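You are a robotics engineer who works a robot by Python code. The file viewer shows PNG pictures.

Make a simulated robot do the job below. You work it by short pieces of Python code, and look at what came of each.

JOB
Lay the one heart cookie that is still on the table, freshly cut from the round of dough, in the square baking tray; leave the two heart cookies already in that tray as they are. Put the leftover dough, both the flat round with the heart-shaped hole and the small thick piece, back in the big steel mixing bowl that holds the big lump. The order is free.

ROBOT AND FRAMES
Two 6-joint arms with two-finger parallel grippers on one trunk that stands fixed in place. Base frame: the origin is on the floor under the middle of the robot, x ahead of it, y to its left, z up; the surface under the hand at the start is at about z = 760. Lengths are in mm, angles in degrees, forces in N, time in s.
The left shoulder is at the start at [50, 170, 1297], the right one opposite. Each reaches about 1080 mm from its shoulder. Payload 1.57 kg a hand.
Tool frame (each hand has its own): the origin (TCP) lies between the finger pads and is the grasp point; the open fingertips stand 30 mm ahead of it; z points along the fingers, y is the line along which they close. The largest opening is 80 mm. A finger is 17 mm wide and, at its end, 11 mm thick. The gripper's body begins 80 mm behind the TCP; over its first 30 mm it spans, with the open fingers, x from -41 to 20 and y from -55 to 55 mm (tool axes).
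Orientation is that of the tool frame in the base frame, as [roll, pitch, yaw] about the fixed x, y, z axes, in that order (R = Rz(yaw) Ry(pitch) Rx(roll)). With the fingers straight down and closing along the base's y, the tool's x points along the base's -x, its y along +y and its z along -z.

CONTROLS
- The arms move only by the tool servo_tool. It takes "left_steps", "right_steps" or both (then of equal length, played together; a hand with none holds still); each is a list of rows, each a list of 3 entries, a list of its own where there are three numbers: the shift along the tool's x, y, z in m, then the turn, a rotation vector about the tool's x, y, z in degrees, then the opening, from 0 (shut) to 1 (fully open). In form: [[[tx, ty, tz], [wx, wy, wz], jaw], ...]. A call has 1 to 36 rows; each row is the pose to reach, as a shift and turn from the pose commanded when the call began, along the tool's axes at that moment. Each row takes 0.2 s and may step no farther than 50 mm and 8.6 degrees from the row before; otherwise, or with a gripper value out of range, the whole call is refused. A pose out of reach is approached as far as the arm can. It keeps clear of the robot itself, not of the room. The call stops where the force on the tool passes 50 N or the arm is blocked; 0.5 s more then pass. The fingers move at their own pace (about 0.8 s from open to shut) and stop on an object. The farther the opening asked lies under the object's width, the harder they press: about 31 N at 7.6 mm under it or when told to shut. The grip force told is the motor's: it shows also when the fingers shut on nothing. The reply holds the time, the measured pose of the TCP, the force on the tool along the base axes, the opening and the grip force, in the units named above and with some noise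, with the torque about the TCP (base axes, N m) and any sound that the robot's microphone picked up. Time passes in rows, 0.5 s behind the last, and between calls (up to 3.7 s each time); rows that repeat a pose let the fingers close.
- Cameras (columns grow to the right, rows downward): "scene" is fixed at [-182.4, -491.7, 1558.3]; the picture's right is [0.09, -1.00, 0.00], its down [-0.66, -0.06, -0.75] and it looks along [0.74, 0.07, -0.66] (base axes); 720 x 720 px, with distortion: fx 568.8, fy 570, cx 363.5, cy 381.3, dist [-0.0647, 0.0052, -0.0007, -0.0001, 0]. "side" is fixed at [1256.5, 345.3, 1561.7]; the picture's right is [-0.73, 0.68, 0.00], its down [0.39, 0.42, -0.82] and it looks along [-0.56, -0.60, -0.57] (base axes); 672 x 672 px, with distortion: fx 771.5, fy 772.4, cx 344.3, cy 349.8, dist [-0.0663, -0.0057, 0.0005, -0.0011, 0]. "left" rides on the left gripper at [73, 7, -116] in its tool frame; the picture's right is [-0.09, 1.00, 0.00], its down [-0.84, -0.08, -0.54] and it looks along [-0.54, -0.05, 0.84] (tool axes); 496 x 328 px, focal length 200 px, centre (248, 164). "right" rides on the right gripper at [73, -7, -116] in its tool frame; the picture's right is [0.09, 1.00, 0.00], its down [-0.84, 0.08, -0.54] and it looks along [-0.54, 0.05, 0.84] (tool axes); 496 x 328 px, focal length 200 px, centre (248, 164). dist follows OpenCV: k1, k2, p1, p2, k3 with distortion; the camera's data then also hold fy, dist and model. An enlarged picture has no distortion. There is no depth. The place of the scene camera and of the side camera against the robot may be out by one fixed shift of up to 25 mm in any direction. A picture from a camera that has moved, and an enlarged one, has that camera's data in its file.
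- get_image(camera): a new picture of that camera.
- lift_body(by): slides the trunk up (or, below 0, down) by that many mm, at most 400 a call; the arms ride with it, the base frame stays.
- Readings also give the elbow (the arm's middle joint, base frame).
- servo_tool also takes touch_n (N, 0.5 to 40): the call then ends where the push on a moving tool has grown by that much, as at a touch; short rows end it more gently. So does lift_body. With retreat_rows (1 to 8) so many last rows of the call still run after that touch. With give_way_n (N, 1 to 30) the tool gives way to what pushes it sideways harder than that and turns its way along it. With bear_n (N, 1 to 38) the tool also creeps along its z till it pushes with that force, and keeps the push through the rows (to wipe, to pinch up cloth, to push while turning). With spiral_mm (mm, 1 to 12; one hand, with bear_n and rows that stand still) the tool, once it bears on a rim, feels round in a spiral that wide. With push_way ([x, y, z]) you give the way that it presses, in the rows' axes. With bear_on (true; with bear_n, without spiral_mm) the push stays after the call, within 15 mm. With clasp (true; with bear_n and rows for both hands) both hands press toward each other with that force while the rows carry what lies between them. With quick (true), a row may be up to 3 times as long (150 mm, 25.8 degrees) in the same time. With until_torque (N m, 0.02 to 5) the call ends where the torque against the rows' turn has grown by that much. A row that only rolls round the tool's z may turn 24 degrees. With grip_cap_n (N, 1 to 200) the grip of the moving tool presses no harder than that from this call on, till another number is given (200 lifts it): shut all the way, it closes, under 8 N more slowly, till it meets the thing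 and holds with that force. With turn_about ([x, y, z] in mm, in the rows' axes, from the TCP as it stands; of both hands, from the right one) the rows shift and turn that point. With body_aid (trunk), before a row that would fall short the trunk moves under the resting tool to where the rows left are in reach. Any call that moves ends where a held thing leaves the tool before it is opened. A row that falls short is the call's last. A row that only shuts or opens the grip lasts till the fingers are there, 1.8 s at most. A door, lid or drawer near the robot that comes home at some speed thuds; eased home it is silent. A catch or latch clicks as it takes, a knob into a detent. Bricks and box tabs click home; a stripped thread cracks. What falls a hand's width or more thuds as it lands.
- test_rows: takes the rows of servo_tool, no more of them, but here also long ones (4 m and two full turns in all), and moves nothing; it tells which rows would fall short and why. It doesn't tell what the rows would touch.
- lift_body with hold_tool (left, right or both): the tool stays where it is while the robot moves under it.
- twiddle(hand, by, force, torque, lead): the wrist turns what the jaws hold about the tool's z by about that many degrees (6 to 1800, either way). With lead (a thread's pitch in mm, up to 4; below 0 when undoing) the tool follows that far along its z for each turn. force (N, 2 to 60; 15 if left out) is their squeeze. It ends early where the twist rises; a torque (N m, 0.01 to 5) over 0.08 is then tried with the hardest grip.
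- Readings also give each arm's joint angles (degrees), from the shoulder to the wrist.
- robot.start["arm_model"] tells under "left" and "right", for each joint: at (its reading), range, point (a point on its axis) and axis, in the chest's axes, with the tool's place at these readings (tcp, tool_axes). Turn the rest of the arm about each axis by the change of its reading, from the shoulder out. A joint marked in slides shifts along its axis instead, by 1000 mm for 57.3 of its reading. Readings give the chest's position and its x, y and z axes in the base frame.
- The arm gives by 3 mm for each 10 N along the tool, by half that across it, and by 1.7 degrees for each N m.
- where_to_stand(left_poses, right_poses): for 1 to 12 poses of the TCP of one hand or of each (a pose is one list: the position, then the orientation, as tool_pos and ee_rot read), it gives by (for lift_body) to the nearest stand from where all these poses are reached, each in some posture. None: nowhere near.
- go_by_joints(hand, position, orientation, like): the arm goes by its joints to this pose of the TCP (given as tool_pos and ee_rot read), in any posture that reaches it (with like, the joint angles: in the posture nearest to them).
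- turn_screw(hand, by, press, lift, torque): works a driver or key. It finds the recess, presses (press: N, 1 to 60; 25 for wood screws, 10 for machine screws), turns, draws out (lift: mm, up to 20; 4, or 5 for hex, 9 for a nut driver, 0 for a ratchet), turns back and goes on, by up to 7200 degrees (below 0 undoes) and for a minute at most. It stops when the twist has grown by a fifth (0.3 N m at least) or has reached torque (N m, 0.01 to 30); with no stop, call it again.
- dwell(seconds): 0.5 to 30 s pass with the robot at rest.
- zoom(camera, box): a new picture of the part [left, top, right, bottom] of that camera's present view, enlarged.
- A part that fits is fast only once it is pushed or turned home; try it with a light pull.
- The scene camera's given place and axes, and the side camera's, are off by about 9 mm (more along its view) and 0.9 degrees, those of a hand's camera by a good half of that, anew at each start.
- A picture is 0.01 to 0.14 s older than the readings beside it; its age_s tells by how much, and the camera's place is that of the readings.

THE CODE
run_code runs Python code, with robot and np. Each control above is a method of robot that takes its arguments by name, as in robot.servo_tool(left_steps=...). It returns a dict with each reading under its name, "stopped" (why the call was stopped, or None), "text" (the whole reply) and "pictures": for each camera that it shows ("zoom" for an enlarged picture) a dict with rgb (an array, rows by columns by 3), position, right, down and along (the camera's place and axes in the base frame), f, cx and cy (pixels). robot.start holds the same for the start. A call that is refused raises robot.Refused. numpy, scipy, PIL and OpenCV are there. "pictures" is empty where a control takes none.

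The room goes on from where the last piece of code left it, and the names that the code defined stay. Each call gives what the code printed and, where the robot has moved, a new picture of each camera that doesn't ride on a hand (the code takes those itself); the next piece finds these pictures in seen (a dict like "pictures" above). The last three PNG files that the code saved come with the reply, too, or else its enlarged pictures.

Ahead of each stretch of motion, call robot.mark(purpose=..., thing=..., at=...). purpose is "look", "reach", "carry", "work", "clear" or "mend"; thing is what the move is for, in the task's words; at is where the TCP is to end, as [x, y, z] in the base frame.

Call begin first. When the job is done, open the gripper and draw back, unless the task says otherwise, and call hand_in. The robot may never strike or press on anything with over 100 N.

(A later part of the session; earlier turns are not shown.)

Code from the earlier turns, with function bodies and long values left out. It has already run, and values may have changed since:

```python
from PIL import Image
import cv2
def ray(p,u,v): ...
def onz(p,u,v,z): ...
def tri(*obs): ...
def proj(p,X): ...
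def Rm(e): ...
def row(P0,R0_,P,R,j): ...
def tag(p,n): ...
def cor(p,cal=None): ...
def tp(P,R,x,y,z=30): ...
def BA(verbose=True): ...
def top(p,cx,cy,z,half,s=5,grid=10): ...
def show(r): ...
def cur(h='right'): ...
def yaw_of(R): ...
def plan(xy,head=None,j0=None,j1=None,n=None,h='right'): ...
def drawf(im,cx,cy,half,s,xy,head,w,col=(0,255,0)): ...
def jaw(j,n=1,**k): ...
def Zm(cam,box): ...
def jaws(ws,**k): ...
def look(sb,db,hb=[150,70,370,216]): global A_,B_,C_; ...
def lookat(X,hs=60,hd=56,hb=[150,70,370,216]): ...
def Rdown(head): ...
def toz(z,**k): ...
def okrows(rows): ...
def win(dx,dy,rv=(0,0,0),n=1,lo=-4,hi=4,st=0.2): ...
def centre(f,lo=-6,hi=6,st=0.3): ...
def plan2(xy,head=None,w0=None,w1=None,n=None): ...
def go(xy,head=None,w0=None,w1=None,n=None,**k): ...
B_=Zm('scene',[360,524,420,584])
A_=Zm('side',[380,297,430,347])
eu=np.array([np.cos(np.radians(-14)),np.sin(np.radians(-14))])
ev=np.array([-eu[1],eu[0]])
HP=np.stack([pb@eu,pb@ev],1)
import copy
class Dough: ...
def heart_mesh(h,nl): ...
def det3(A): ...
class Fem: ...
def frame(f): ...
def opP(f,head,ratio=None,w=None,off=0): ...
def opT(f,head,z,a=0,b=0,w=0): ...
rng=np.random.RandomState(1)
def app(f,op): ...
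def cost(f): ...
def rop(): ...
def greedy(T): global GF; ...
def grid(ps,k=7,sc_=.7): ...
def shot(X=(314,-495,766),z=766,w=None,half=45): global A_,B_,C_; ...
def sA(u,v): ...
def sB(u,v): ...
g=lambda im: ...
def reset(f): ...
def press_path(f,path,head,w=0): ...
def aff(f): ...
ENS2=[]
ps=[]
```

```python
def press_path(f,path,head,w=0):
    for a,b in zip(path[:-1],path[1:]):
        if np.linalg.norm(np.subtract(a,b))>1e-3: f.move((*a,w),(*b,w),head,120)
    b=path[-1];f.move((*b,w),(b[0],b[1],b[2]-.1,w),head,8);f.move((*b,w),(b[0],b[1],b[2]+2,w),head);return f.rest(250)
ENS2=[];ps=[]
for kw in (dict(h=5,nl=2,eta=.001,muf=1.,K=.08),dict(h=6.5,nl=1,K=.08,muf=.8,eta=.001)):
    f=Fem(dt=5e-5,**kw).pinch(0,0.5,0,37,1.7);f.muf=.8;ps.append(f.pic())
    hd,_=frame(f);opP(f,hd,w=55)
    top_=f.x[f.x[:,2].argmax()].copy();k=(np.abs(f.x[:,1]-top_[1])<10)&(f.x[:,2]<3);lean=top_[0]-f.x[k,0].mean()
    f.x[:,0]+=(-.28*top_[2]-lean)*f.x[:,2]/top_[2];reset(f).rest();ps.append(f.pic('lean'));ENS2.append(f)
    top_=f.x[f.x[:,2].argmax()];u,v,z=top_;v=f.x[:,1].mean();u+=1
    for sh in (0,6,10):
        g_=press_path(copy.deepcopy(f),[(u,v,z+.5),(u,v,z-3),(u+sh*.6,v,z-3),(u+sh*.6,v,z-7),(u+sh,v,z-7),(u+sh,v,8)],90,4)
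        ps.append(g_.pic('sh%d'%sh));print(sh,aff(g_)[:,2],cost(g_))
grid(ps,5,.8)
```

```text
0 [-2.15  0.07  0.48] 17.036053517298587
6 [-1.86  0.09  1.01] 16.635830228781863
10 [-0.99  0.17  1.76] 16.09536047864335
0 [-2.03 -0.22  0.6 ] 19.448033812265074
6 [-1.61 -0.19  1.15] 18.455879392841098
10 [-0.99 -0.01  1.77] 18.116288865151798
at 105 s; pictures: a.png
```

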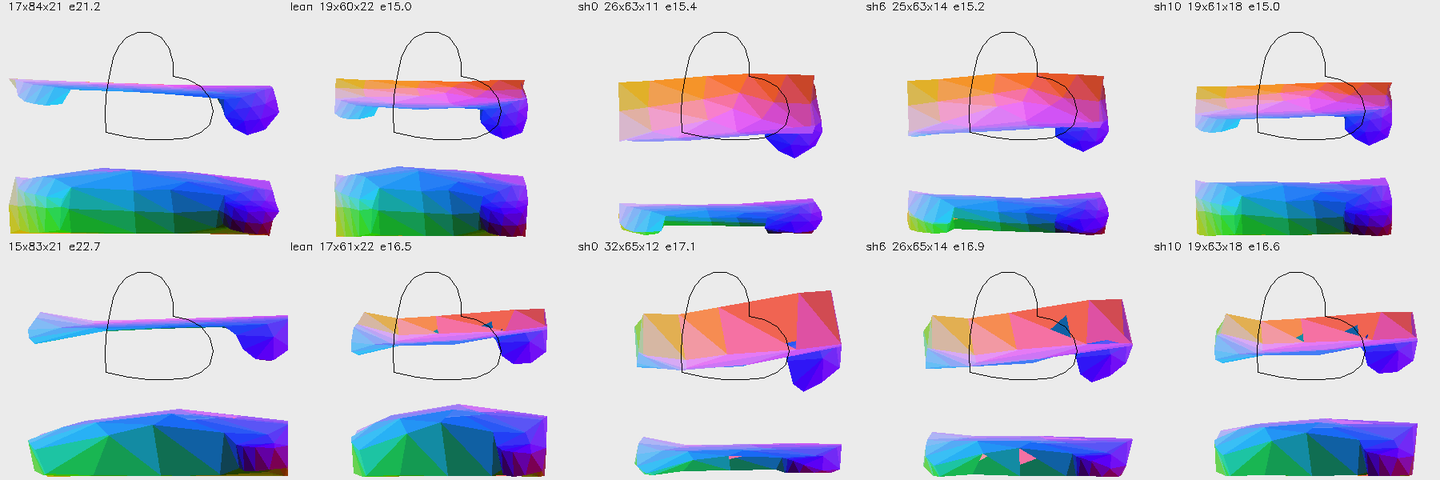

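```python
robot.mark(purpose='mend',thing='squashed heart cookie: pat the ridge down',at=[315.5,-494.5,800])
jaws([66],grip_cap_n=12)
toz(821)
go([308,-492.5],75,3,3,4)
toz(812.5,touch_n=5)
P,R=cur()
go(P[:2]+[7,-1.8],75,3,3,3)
shot()
def big():
    g=lambda im:(255*(im/255.)**.7).astype('u1')
    Image.fromarray(g(cv2.resize(C_['rgb'],(744,492),interpolation=cv2.INTER_CUBIC))).save('c.png')
```

```text
t 106.0 stop None | R [312.9, -493.4, 790.6] [179.5, 0.3, 167.1] F [0.4, 0.7, -0.3] T [-0.01, 0.01, 0.03] w 66.1 gf 0.1 | L [479.8, 190.9, 790.6] [-0.2, -0.1, -0.2]
t 107.0 stop None | R [314.7, -494.2, 820.8] [179.5, 0.3, 167.1] F [0.6, 0.4, 1.0] T [0.02, 0.02, -0.01] w 66.1 gf 0.1 | L [479.5, 189.8, 820.9] [-0.3, -0.4, -0.9]
band (-2.7, 3.0) (-2.7, 2.7)
t 108.3 stop None | R [307.5, -492.0, 819.4] [-179.8, 0.0, 165.1] F [-0.2, -0.3, 0.6] T [0.0, 0.0, 0.0] w 46.5 gf 0.1 | L [479.4, 189.8, 820.9] [0.0, 0.8, -0.1]
t 109.8 stop None | R [306.9, -492.5, 813.2] [-179.5, -0.2, 165.2] F [-0.5, -0.9, 0.4] T [0.01, 0.0, 0.02] w 14.3 gf 0.1 | L [479.0, 191.5, 814.0] [-0.4, 0.8, 0.5]
band (-2.7, 3.0) (-2.4, 2.4)
t 111.3 stop None | R [313.3, -495.0, 815.0] [-179.8, 0.2, 165.0] F [-0.4, -0.4, -0.1] T [-0.02, 0.03, -0.03] w 2.0 gf 0.0 | L [479.0, 191.6, 814.0] [0.0, -0.7, -0.2]
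at 111 s; pictures: scene, side, s.png
```

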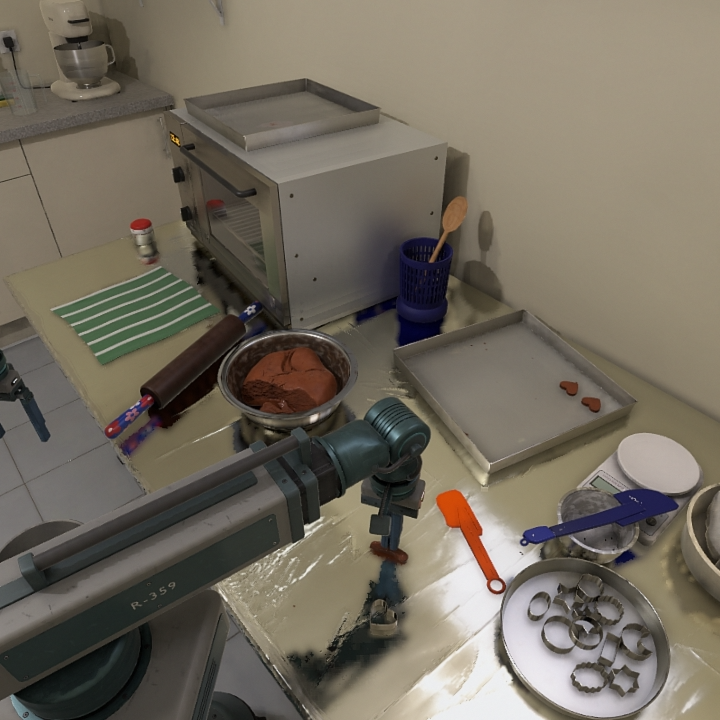

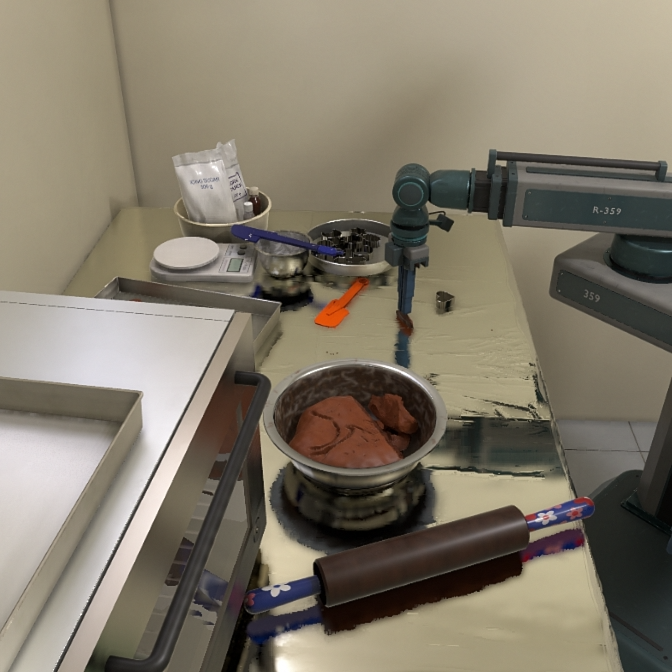

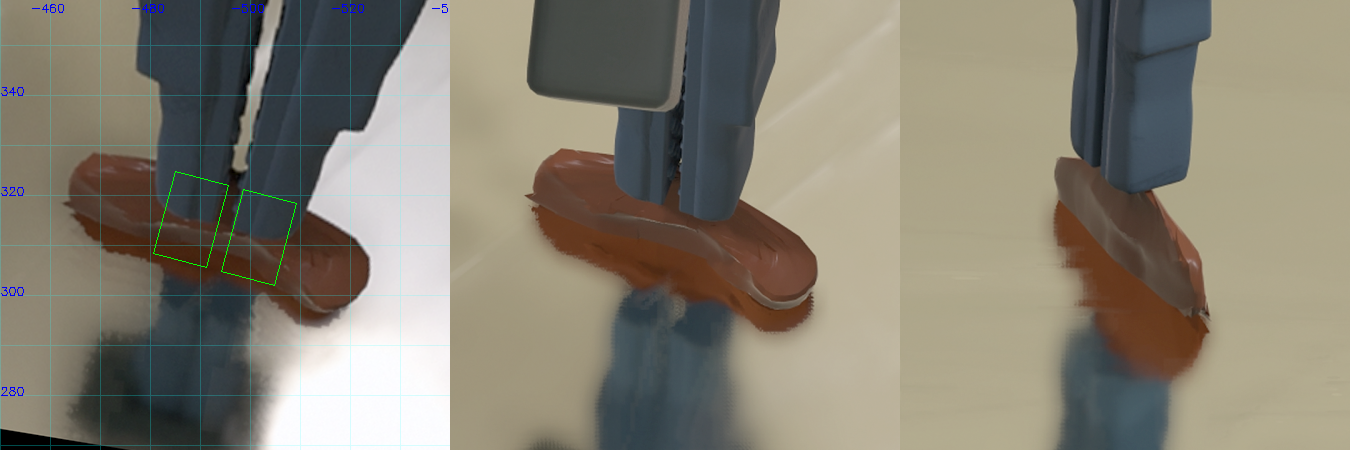

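```python
print('foot +x',[onz(*sA(*p),760.3)[:2] for p in ((1058,202),(1085,238),(1120,272),(1190,314))])
toz(809,touch_n=5)
shot()
```

```text
foot +x [array([ 309.1 , -520.18]), array([ 315.49, -505.59]), array([ 319.88, -490.64]), array([ 320.89, -468.59])]
t 112.3 stop None | R [314.8, -494.6, 808.1] [-179.8, 0.2, 165.0] F [0.2, -0.5, 0.1] T [0.01, -0.01, -0.05] w 2.0 gf 0.1 | L [480.2, 191.4, 809.1] [0.0, 0.1, -0.3]
at 112 s; pictures: scene, side, s.png
```

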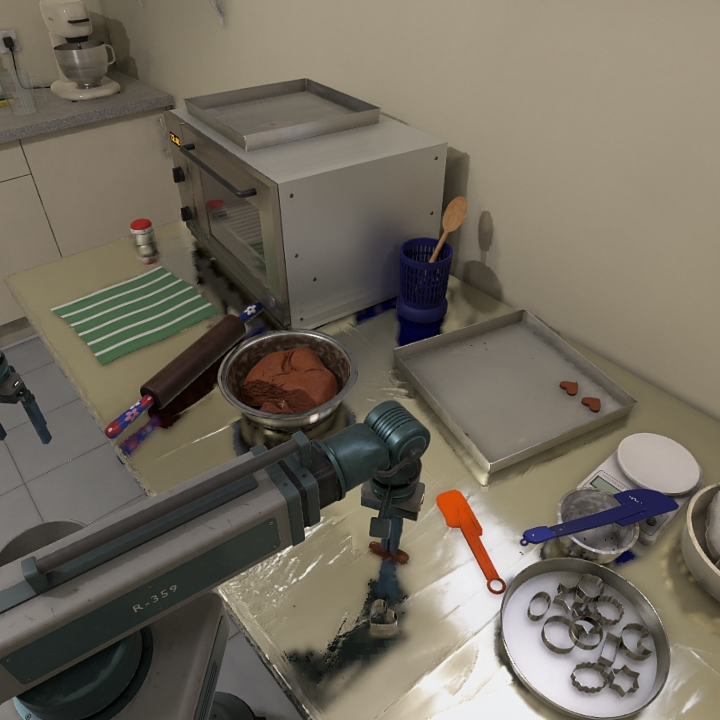

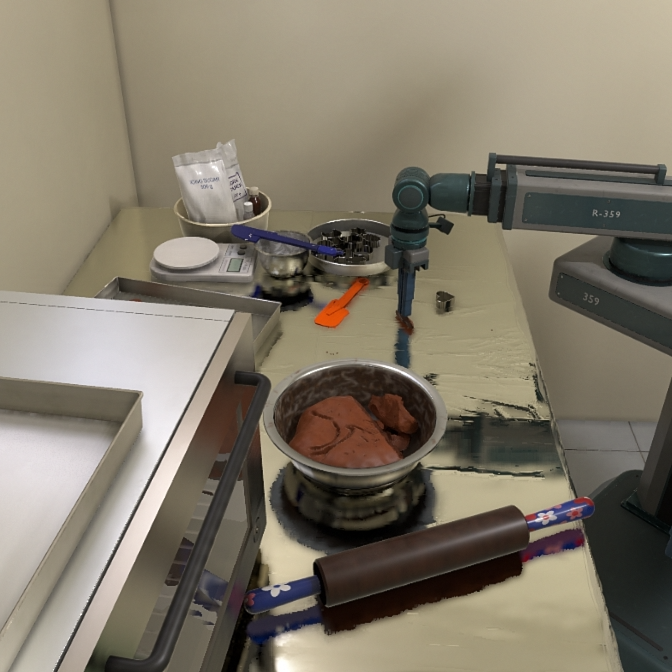

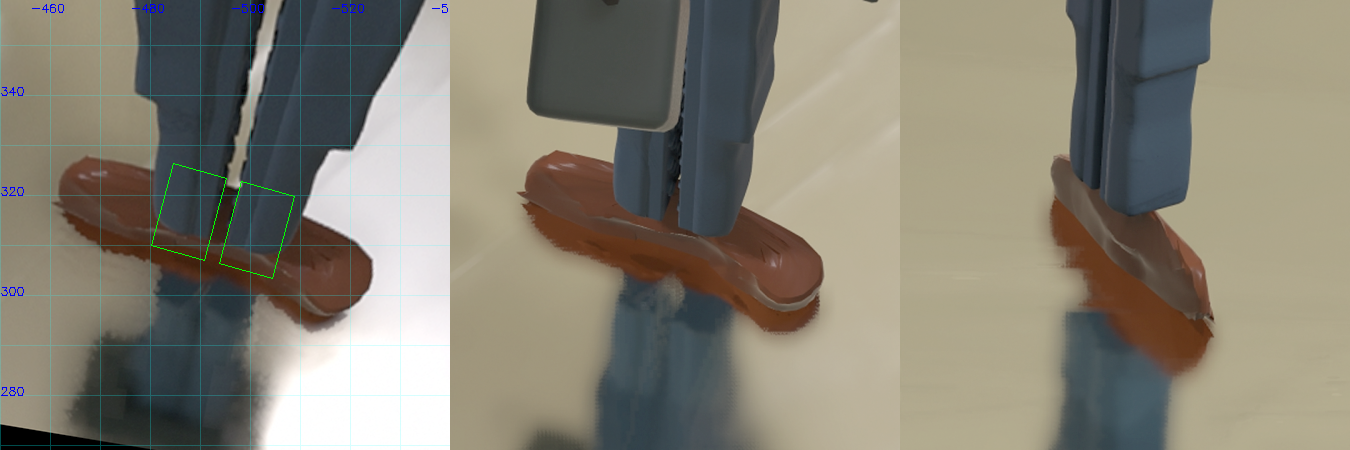

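```python
toz(798.5,touch_n=8)
shot()
```

```text
t 113.7 stop None | R [314.0, -495.2, 799.5] [-179.8, 0.2, 165.0] F [0.8, -0.6, 1.1] T [0.05, 0.02, 0.0] w 2.0 gf 0.0 | L [479.4, 190.2, 799.3] [0.1, 0.4, 0.1]
at 114 s; pictures: scene, side, s.png
```

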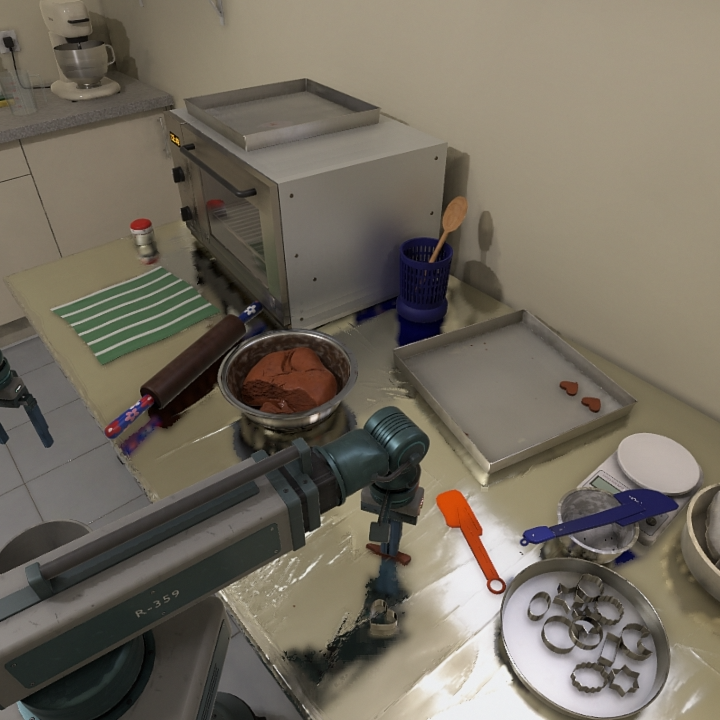

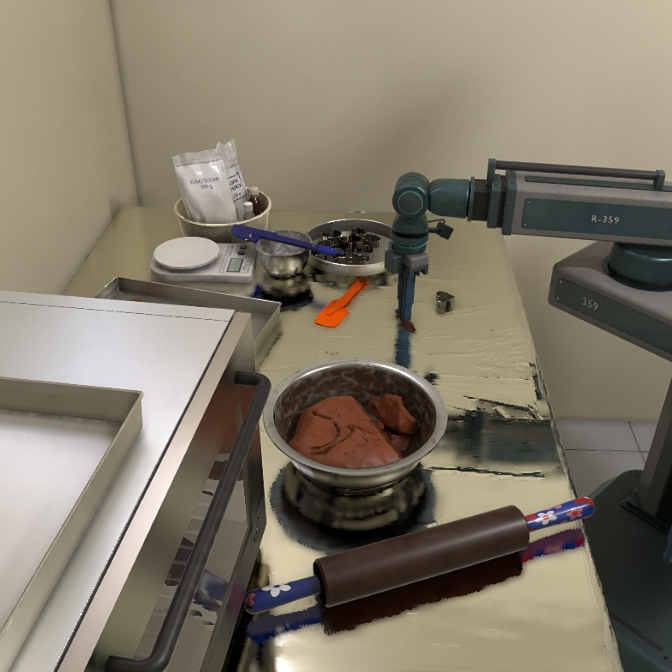

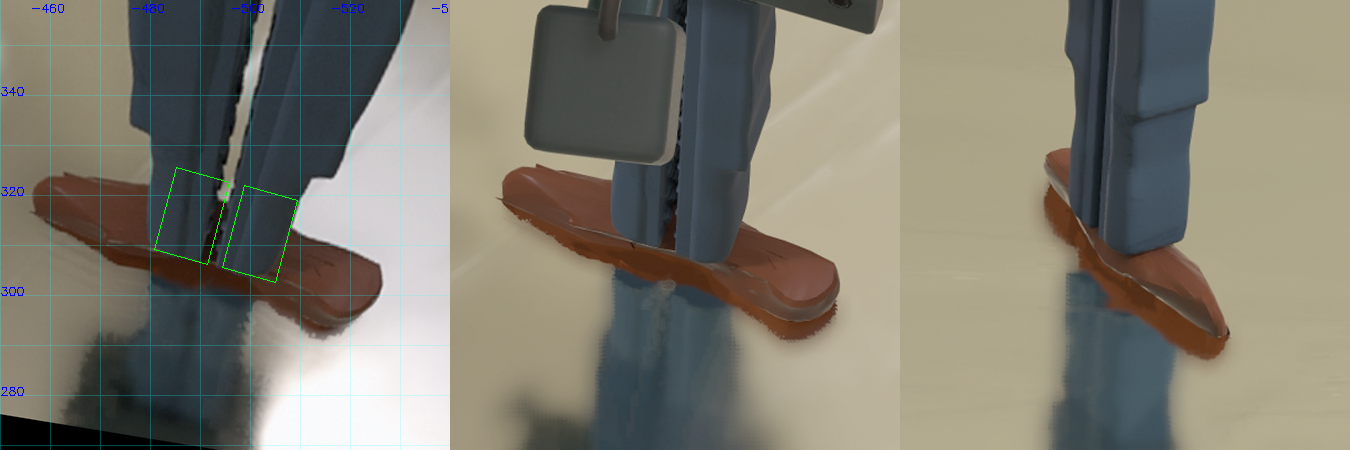

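```python
robot.mark(purpose='mend',thing='squashed heart cookie: push its ends together',at=[314,-492,792])
toz(810)
go([314,-492],76,80,80,4,grip_cap_n=200)
shot((314,-492,766))
```

```text
t 114.4 stop None | R [314.0, -494.7, 809.1] [-179.8, 0.2, 165.0] F [-0.7, -0.3, 0.1] T [0.0, 0.0, 0.0] w 2.0 gf 0.1 | L [478.2, 190.9, 808.8] [0.0, 0.2, -0.4]
band (-2.7, 3.0) (-2.7, 2.7)
t 115.4 stop None | R [314.4, -490.3, 808.3] [-179.9, 0.0, 165.5] F [0.0, -0.6, 0.6] T [0.01, -0.01, 0.0] w 80.2 gf 0.0 | L [478.2, 190.9, 808.5] [0.1, 0.7, 0.8]
at 115 s; pictures: scene, side, s.png
```

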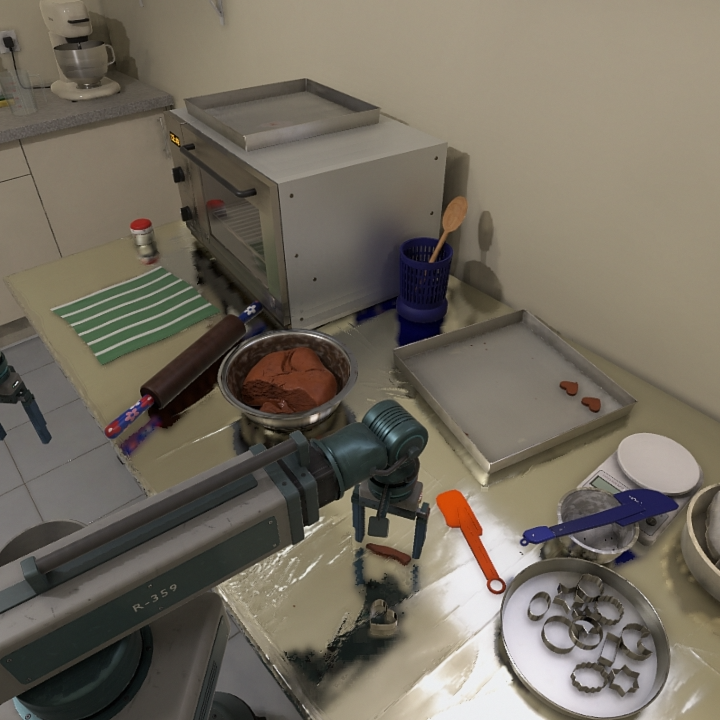

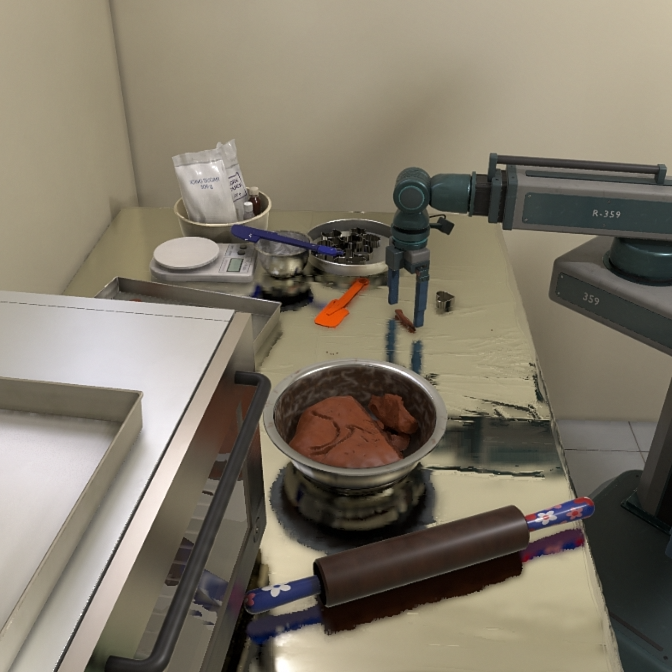

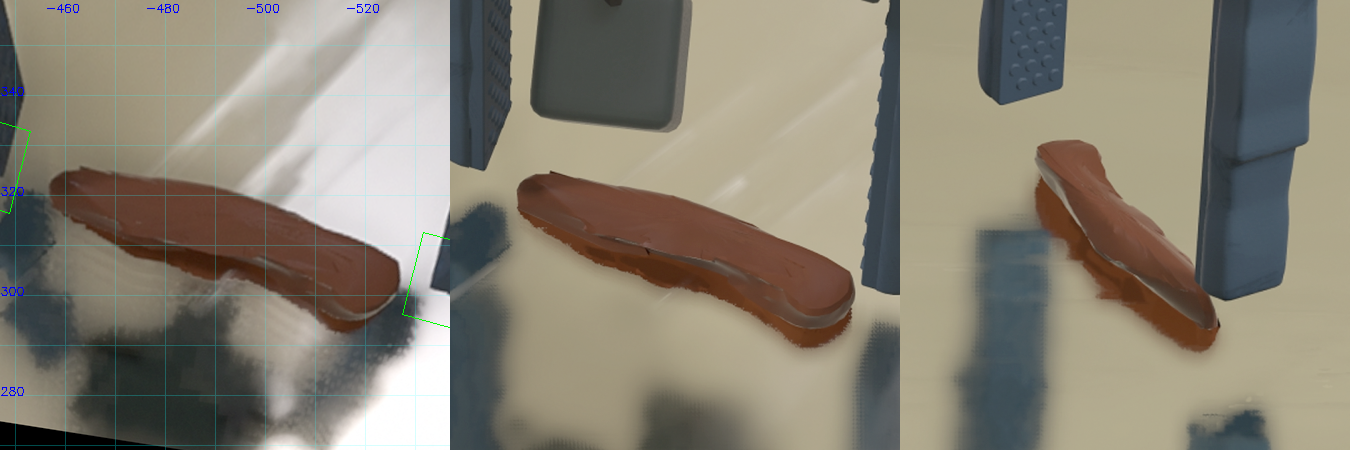

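```python
r=toz(791.7,touch_n=4)
jaws([64,50],grip_cap_n=7)
shot((314,-492,766))
```

```text
t 117.0 stop None | R [314.9, -492.3, 791.3] [-179.9, 0.0, 165.5] F [-0.2, -1.1, -0.5] T [0.01, 0.01, 0.01] w 80.2 gf 0.0 | L [480.3, 190.0, 792.2] [-0.7, -1.0, -0.4]
t 119.6 stop None | R [314.9, -492.2, 791.4] [179.9, -0.1, 165.5] F [-0.6, -0.8, -0.8] T [0.02, -0.01, -0.03] w 50.2 gf 0.1 | L [480.4, 190.0, 792.3] [0.1, 0.1, 0.3]
at 120 s; pictures: scene, side, s.png
```

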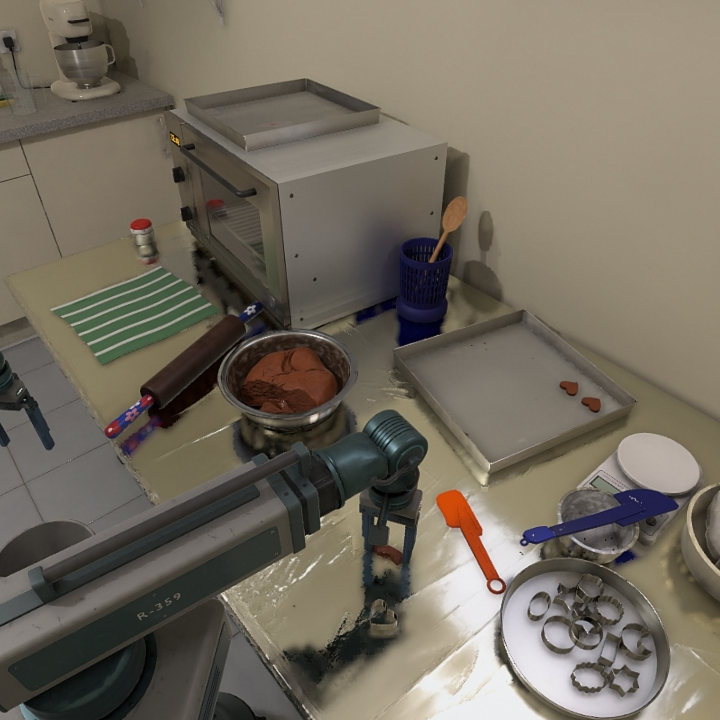

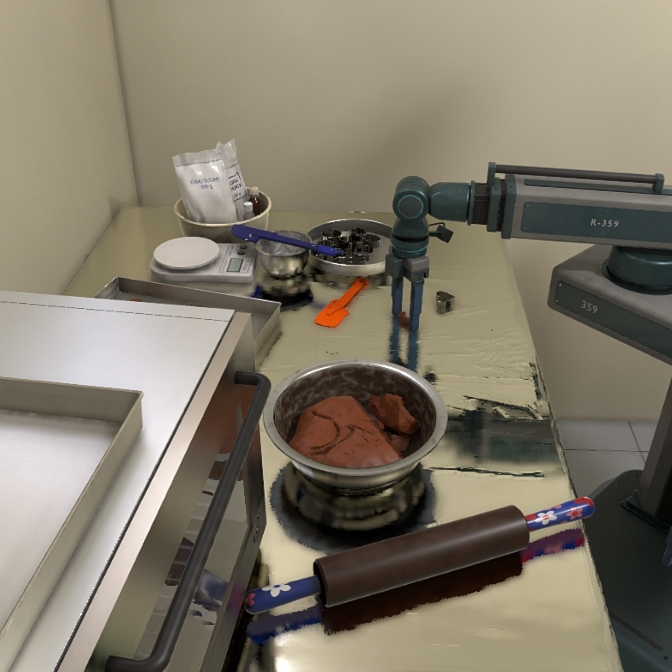

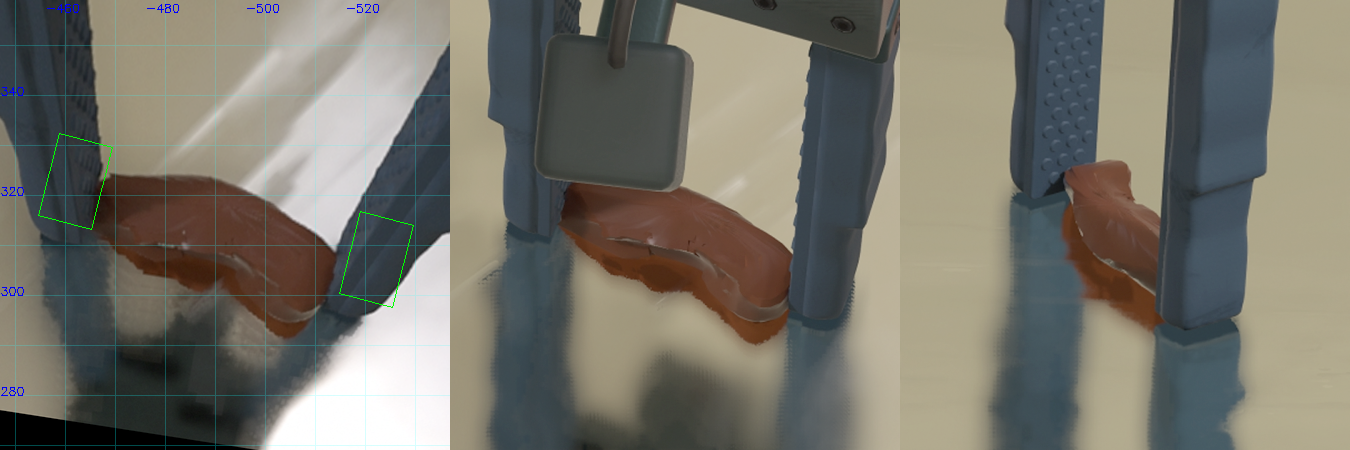

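```python
jaws([42,34])
shot((314,-492,766),half=36)
```

```text
t 125.5 stop None | R [315.2, -492.6, 791.4] [179.8, -0.2, 165.6] F [-0.4, -0.2, -0.6] T [0.02, 0.02, 0.0] w 33.2 gf 0.3 | L [480.4, 190.0, 792.3] [-0.3, 0.5, -0.8]
at 126 s; pictures: scene, side, s.png
```

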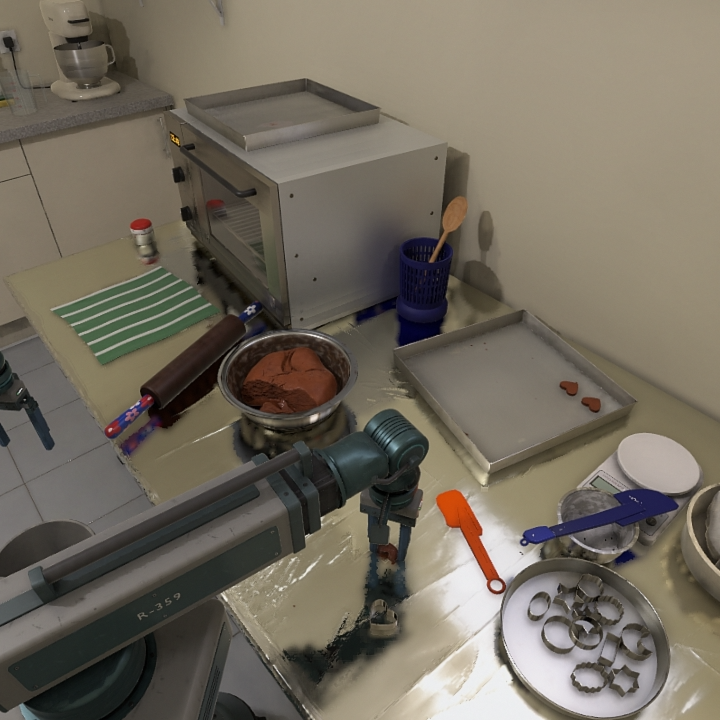

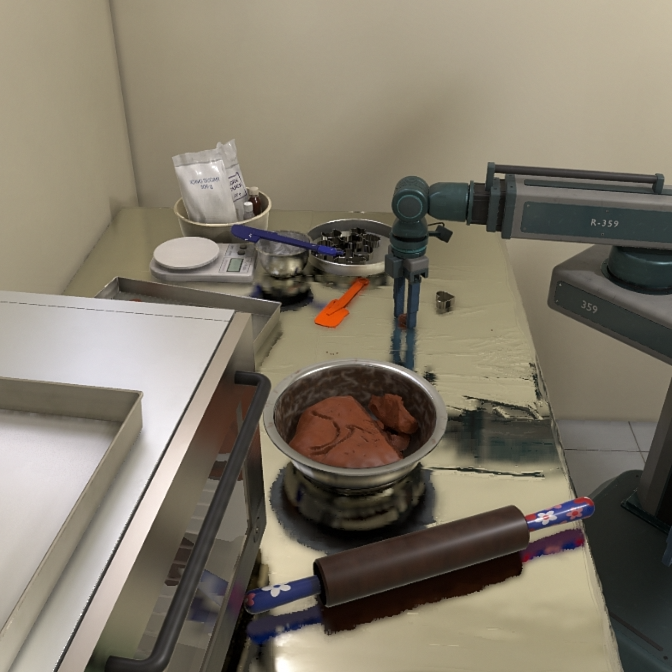

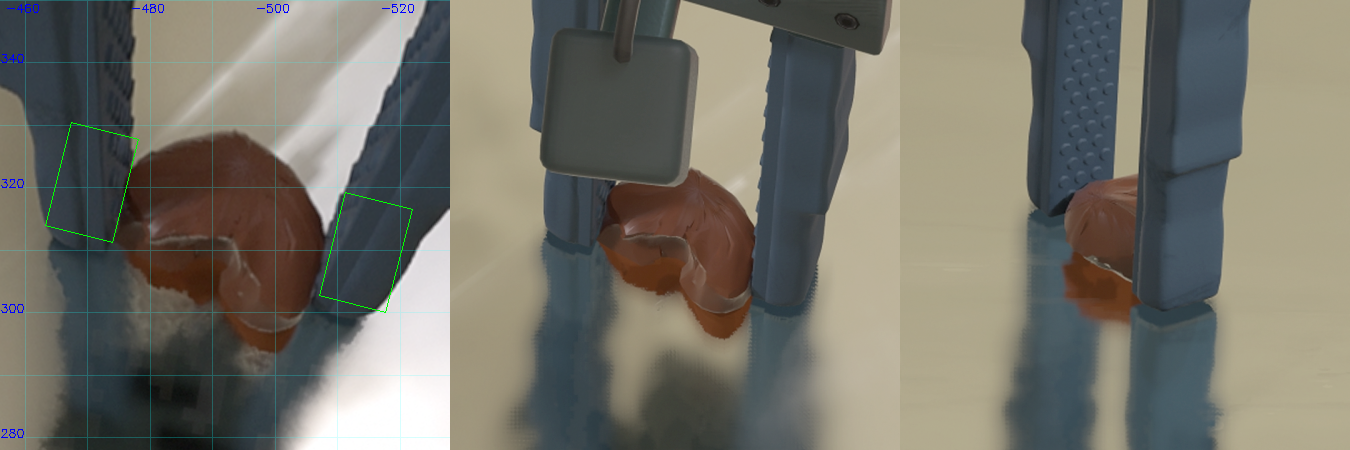

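```python
jaws([50],grip_cap_n=200)
shot((314,-492,766),z=768,half=36)
C2=Zm('right',[200,108,284,164])
g=lambda im:(255*(im/255.)**.7).astype('u1')
Image.fromarray(g(cv2.resize(C2['rgb'][::-1,::-1],(992,656),interpolation=cv2.INTER_CUBIC))).save('c.png')
```

```text
t 126.3 stop None | R [314.9, -492.3, 791.4] [179.7, 0.3, 165.6] F [-0.1, 0.1, 0.1] T [-0.02, -0.03, -0.01] w 50.2 gf 0.0 | L [480.4, 190.0, 792.3] [-1.0, -0.5, -0.5]
at 126 s; pictures: scene, side, s.png, c.png
```

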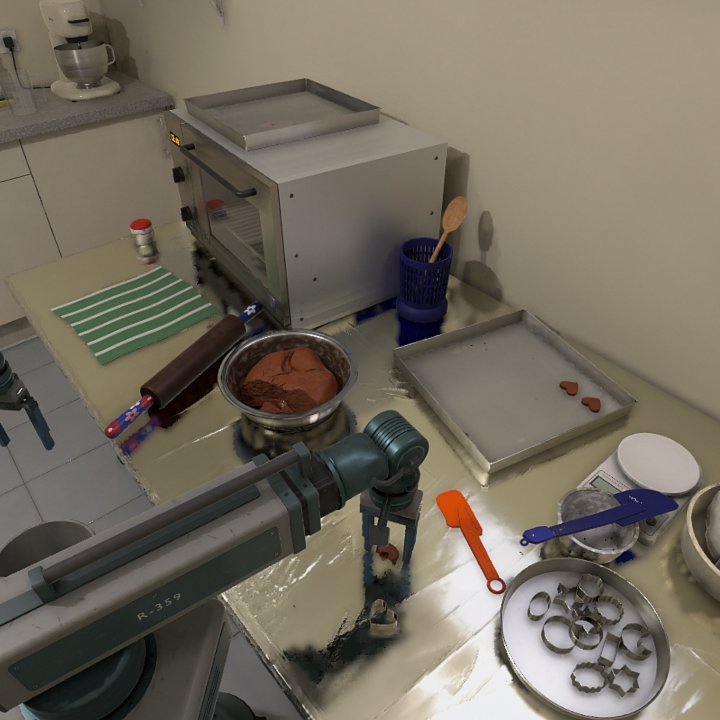

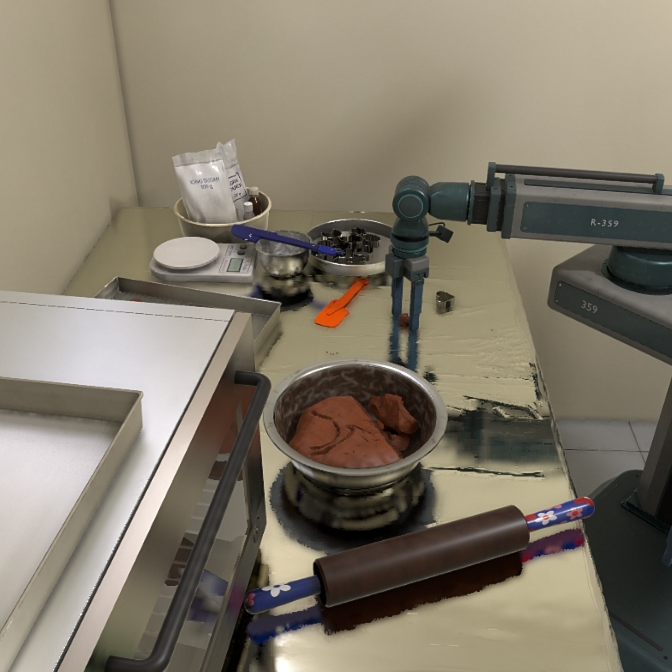

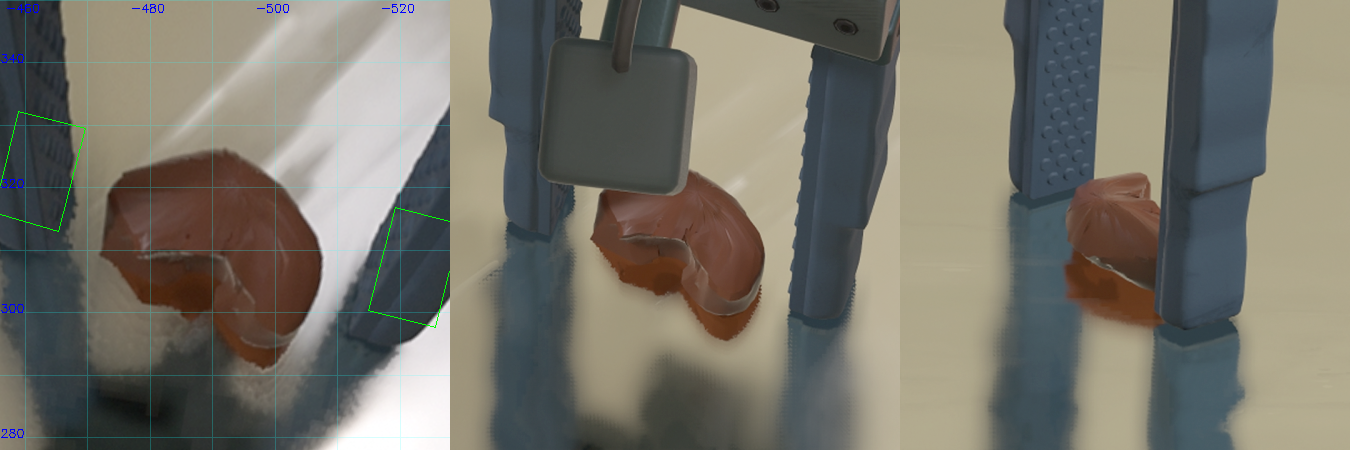

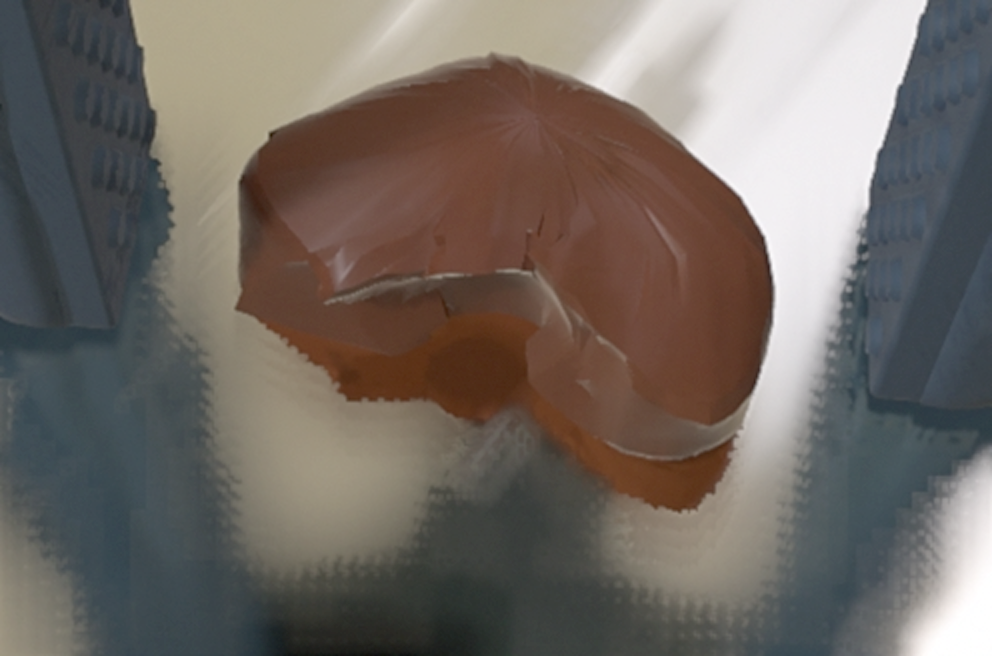

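```python
from scipy.interpolate import RBFInterpolator
O0=np.array([314,-494.5])
def toUV(p): p=np.array(p,float)-O0;return np.stack([p@eu,p@ev],-1)
def toXY(q): q=np.array(q,float);return O0+q[...,:1]*eu+q[...,1:2]*ev
def build(corr,h=5.5,nl=1,zf=None,**kw):
    # corr: index on the intact outline -> present base xy (mid height)
    f=Fem(h=h,nl=nl,dt=5e-5,**{**dict(K=.04,G=.008,Y=.002,eta=.001,muf=.8,mut=.6),**kw})
    idx=sorted(corr);Q=np.vstack([HP,HP[:1]]);s=np.r_[0,np.cumsum(np.linalg.norm(np.diff(Q,axis=0),axis=1))]
    T=toUV([corr[i] for i in idx]);T=np.stack([np.interp(s[:-1],s[idx],T[:,k],period=s[-1]) for k in (0,1)],1)
    f.x[:,:2]=RBFInterpolator(HP,T,smoothing=1.)(f.x0[:,:2])
    area=abs(cv2.contourArea(T.astype('f4')));H=np.full(len(f.x),f.V.sum()/area)
    if zf: H=zf(toXY(f.x[:,:2]))
    f.x[:,2]*=H/6.8;print('mean height',f.V.sum()/area)
    x=f.x.copy()
    for it in range(6):
        reset(f).rest(60);f.x[:,:2]=(f.x[:,:2]+x[:,:2])/2
    D=(f.x[f.te[:,1:]]-f.x[f.te[:,:1]]).transpose(0,2,1);D0=(f.x0[f.te[:,1:]]-f.x0[f.te[:,:1]]).transpose(0,2,1)
    J=np.linalg.det(D)/np.linalg.det(D0);k=J>.25;f.B[k]=np.linalg.inv(D[k]);f.V[k]*=J[k];f.k=0
    return f.rest(100)
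corr={0:(310,-475),3:(317,-473.5),5:(322,-477),7:(325.5,-489),9:(322,-499),11:(315,-505.5),12:(311,-507),14:(302,-506),16:(296,-501),18:(299,-495),19:(303,-493.5),20:(309,-491),21:(309.5,-485)}
F0=build(corr)
def rop():
    if rng.rand()<.6: return ('P',int(rng.uniform(-60,60)) if rng.rand()<.8 else int(rng.uniform(-90,90)),round(rng.uniform(.5,.9),2),int(rng.uniform(-15,15)))
    return ('T',int(rng.choice([0,90])),round(rng.uniform(4,8),1),int(rng.normal(0,6)),int(rng.normal(0,6)),0)
GF=copy.deepcopy(F0);GP=[GF.pic()];print(cost(GF));greedy(100);grid(GP,6,.75)
```

```text
mean height 9.692360620627063
7.447517434191781
('T', 0, 5.3, 0, 4, 0) 5.9 5.7
('P', 26, 0.58, -11) 4.8 4.4
('P', 2, 0.5, -6) 4.3 3.5
('T', 0, 7.5, 1, -3, 0) 3.3 3.1
('T', 90, 6.9, 9, -8, 0) 3.2 3.1
('P', 60, 0.72, 11) 3.1 2.9
('T', 90, 6.0, 0, -7, 0) 3.0 2.9
('T', 0, 7.4, -6, 4, 0) 3.0 2.9
('P', 0, 0.8, -13) 2.9 2.8
('P', 14, 0.66, -13) 2.7 2.4
at 126 s; pictures: a.png
```

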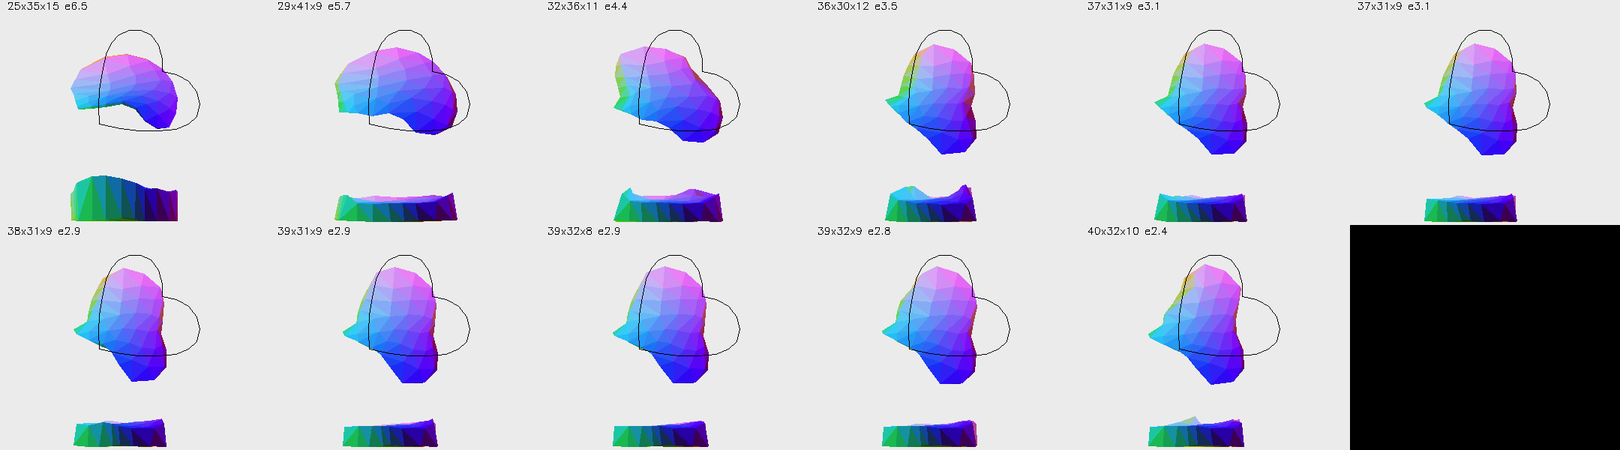

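```python
hd,c_=frame(F0);print(hd-14,toXY(c_))
robot.mark(purpose='mend',thing='squashed heart cookie: pat it flat',at=[314,-490,796])
toz(811)
go([314.5,-490],72,2,2,4)
toz(795.8,touch_n=12)
toz(808)
go([318,-490],95,60,60,5)
def shot2(X=(314,-492,766),z=766,half=36):
    shot(X,z=z,half=half)
    full=tag(robot.get_image(camera='right')['pictures']['right'],'right');q=proj(cor(full),np.array(X,float))
    global C2
    C2=Zm('right',[int(q[0]-54),int(q[1]-36),int(q[0]+54),int(q[1]+36)])
    Image.fromarray(g(top(C2,X[0],X[1],z,28,12))).save('c.png')
shot2()
```

```text
66.88781776209306 [ 311.37 -491.43]
t 127.3 stop None | R [313.1, -492.7, 811.5] [179.7, 0.3, 165.7] F [0.0, -0.5, -0.5] T [0.0, -0.01, -0.05] w 50.2 gf 0.1 | L [479.9, 190.3, 810.8] [-0.6, -0.4, 0.0]
band (-2.7, 3.0) (-2.7, 2.7)
t 128.5 stop None | R [316.1, -488.3, 811.2] [-180.0, 0.2, 162.2] F [0.5, 0.5, 0.7] T [-0.01, -0.03, 0.0] w 2.3 gf 0.2 | L [479.9, 190.4, 810.8] [0.4, -0.5, 0.0]
t 130.2 stop None | R [315.3, -490.7, 795.3] [-180.0, 0.1, 162.2] F [-0.2, -0.2, 3.0] T [0.01, -0.02, 0.02] w 1.6 gf 0.0 | L [479.5, 189.6, 796.5] [-0.3, 0.2, -0.1]
t 131.0 stop None | R [315.9, -488.6, 808.0] [179.9, 0.2, 162.2] F [0.4, 0.2, -0.6] T [-0.01, 0.01, -0.02] w 1.6 gf 0.0 | L [478.7, 190.8, 809.9] [-0.4, 0.4, 0.7]
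band (-2.7, 3.0) (-3.0, 2.4)
t 132.3 stop None | R [318.9, -490.5, 809.3] [179.8, -0.1, -175.1] F [-0.5, -0.6, 0.1] T [0.02, -0.03, -0.01] w 60.3 gf 0.0 | L [478.7, 190.7, 809.8] [0.1, 0.7, 0.2]
at 132 s; pictures: scene, side, s.png, c.png
```

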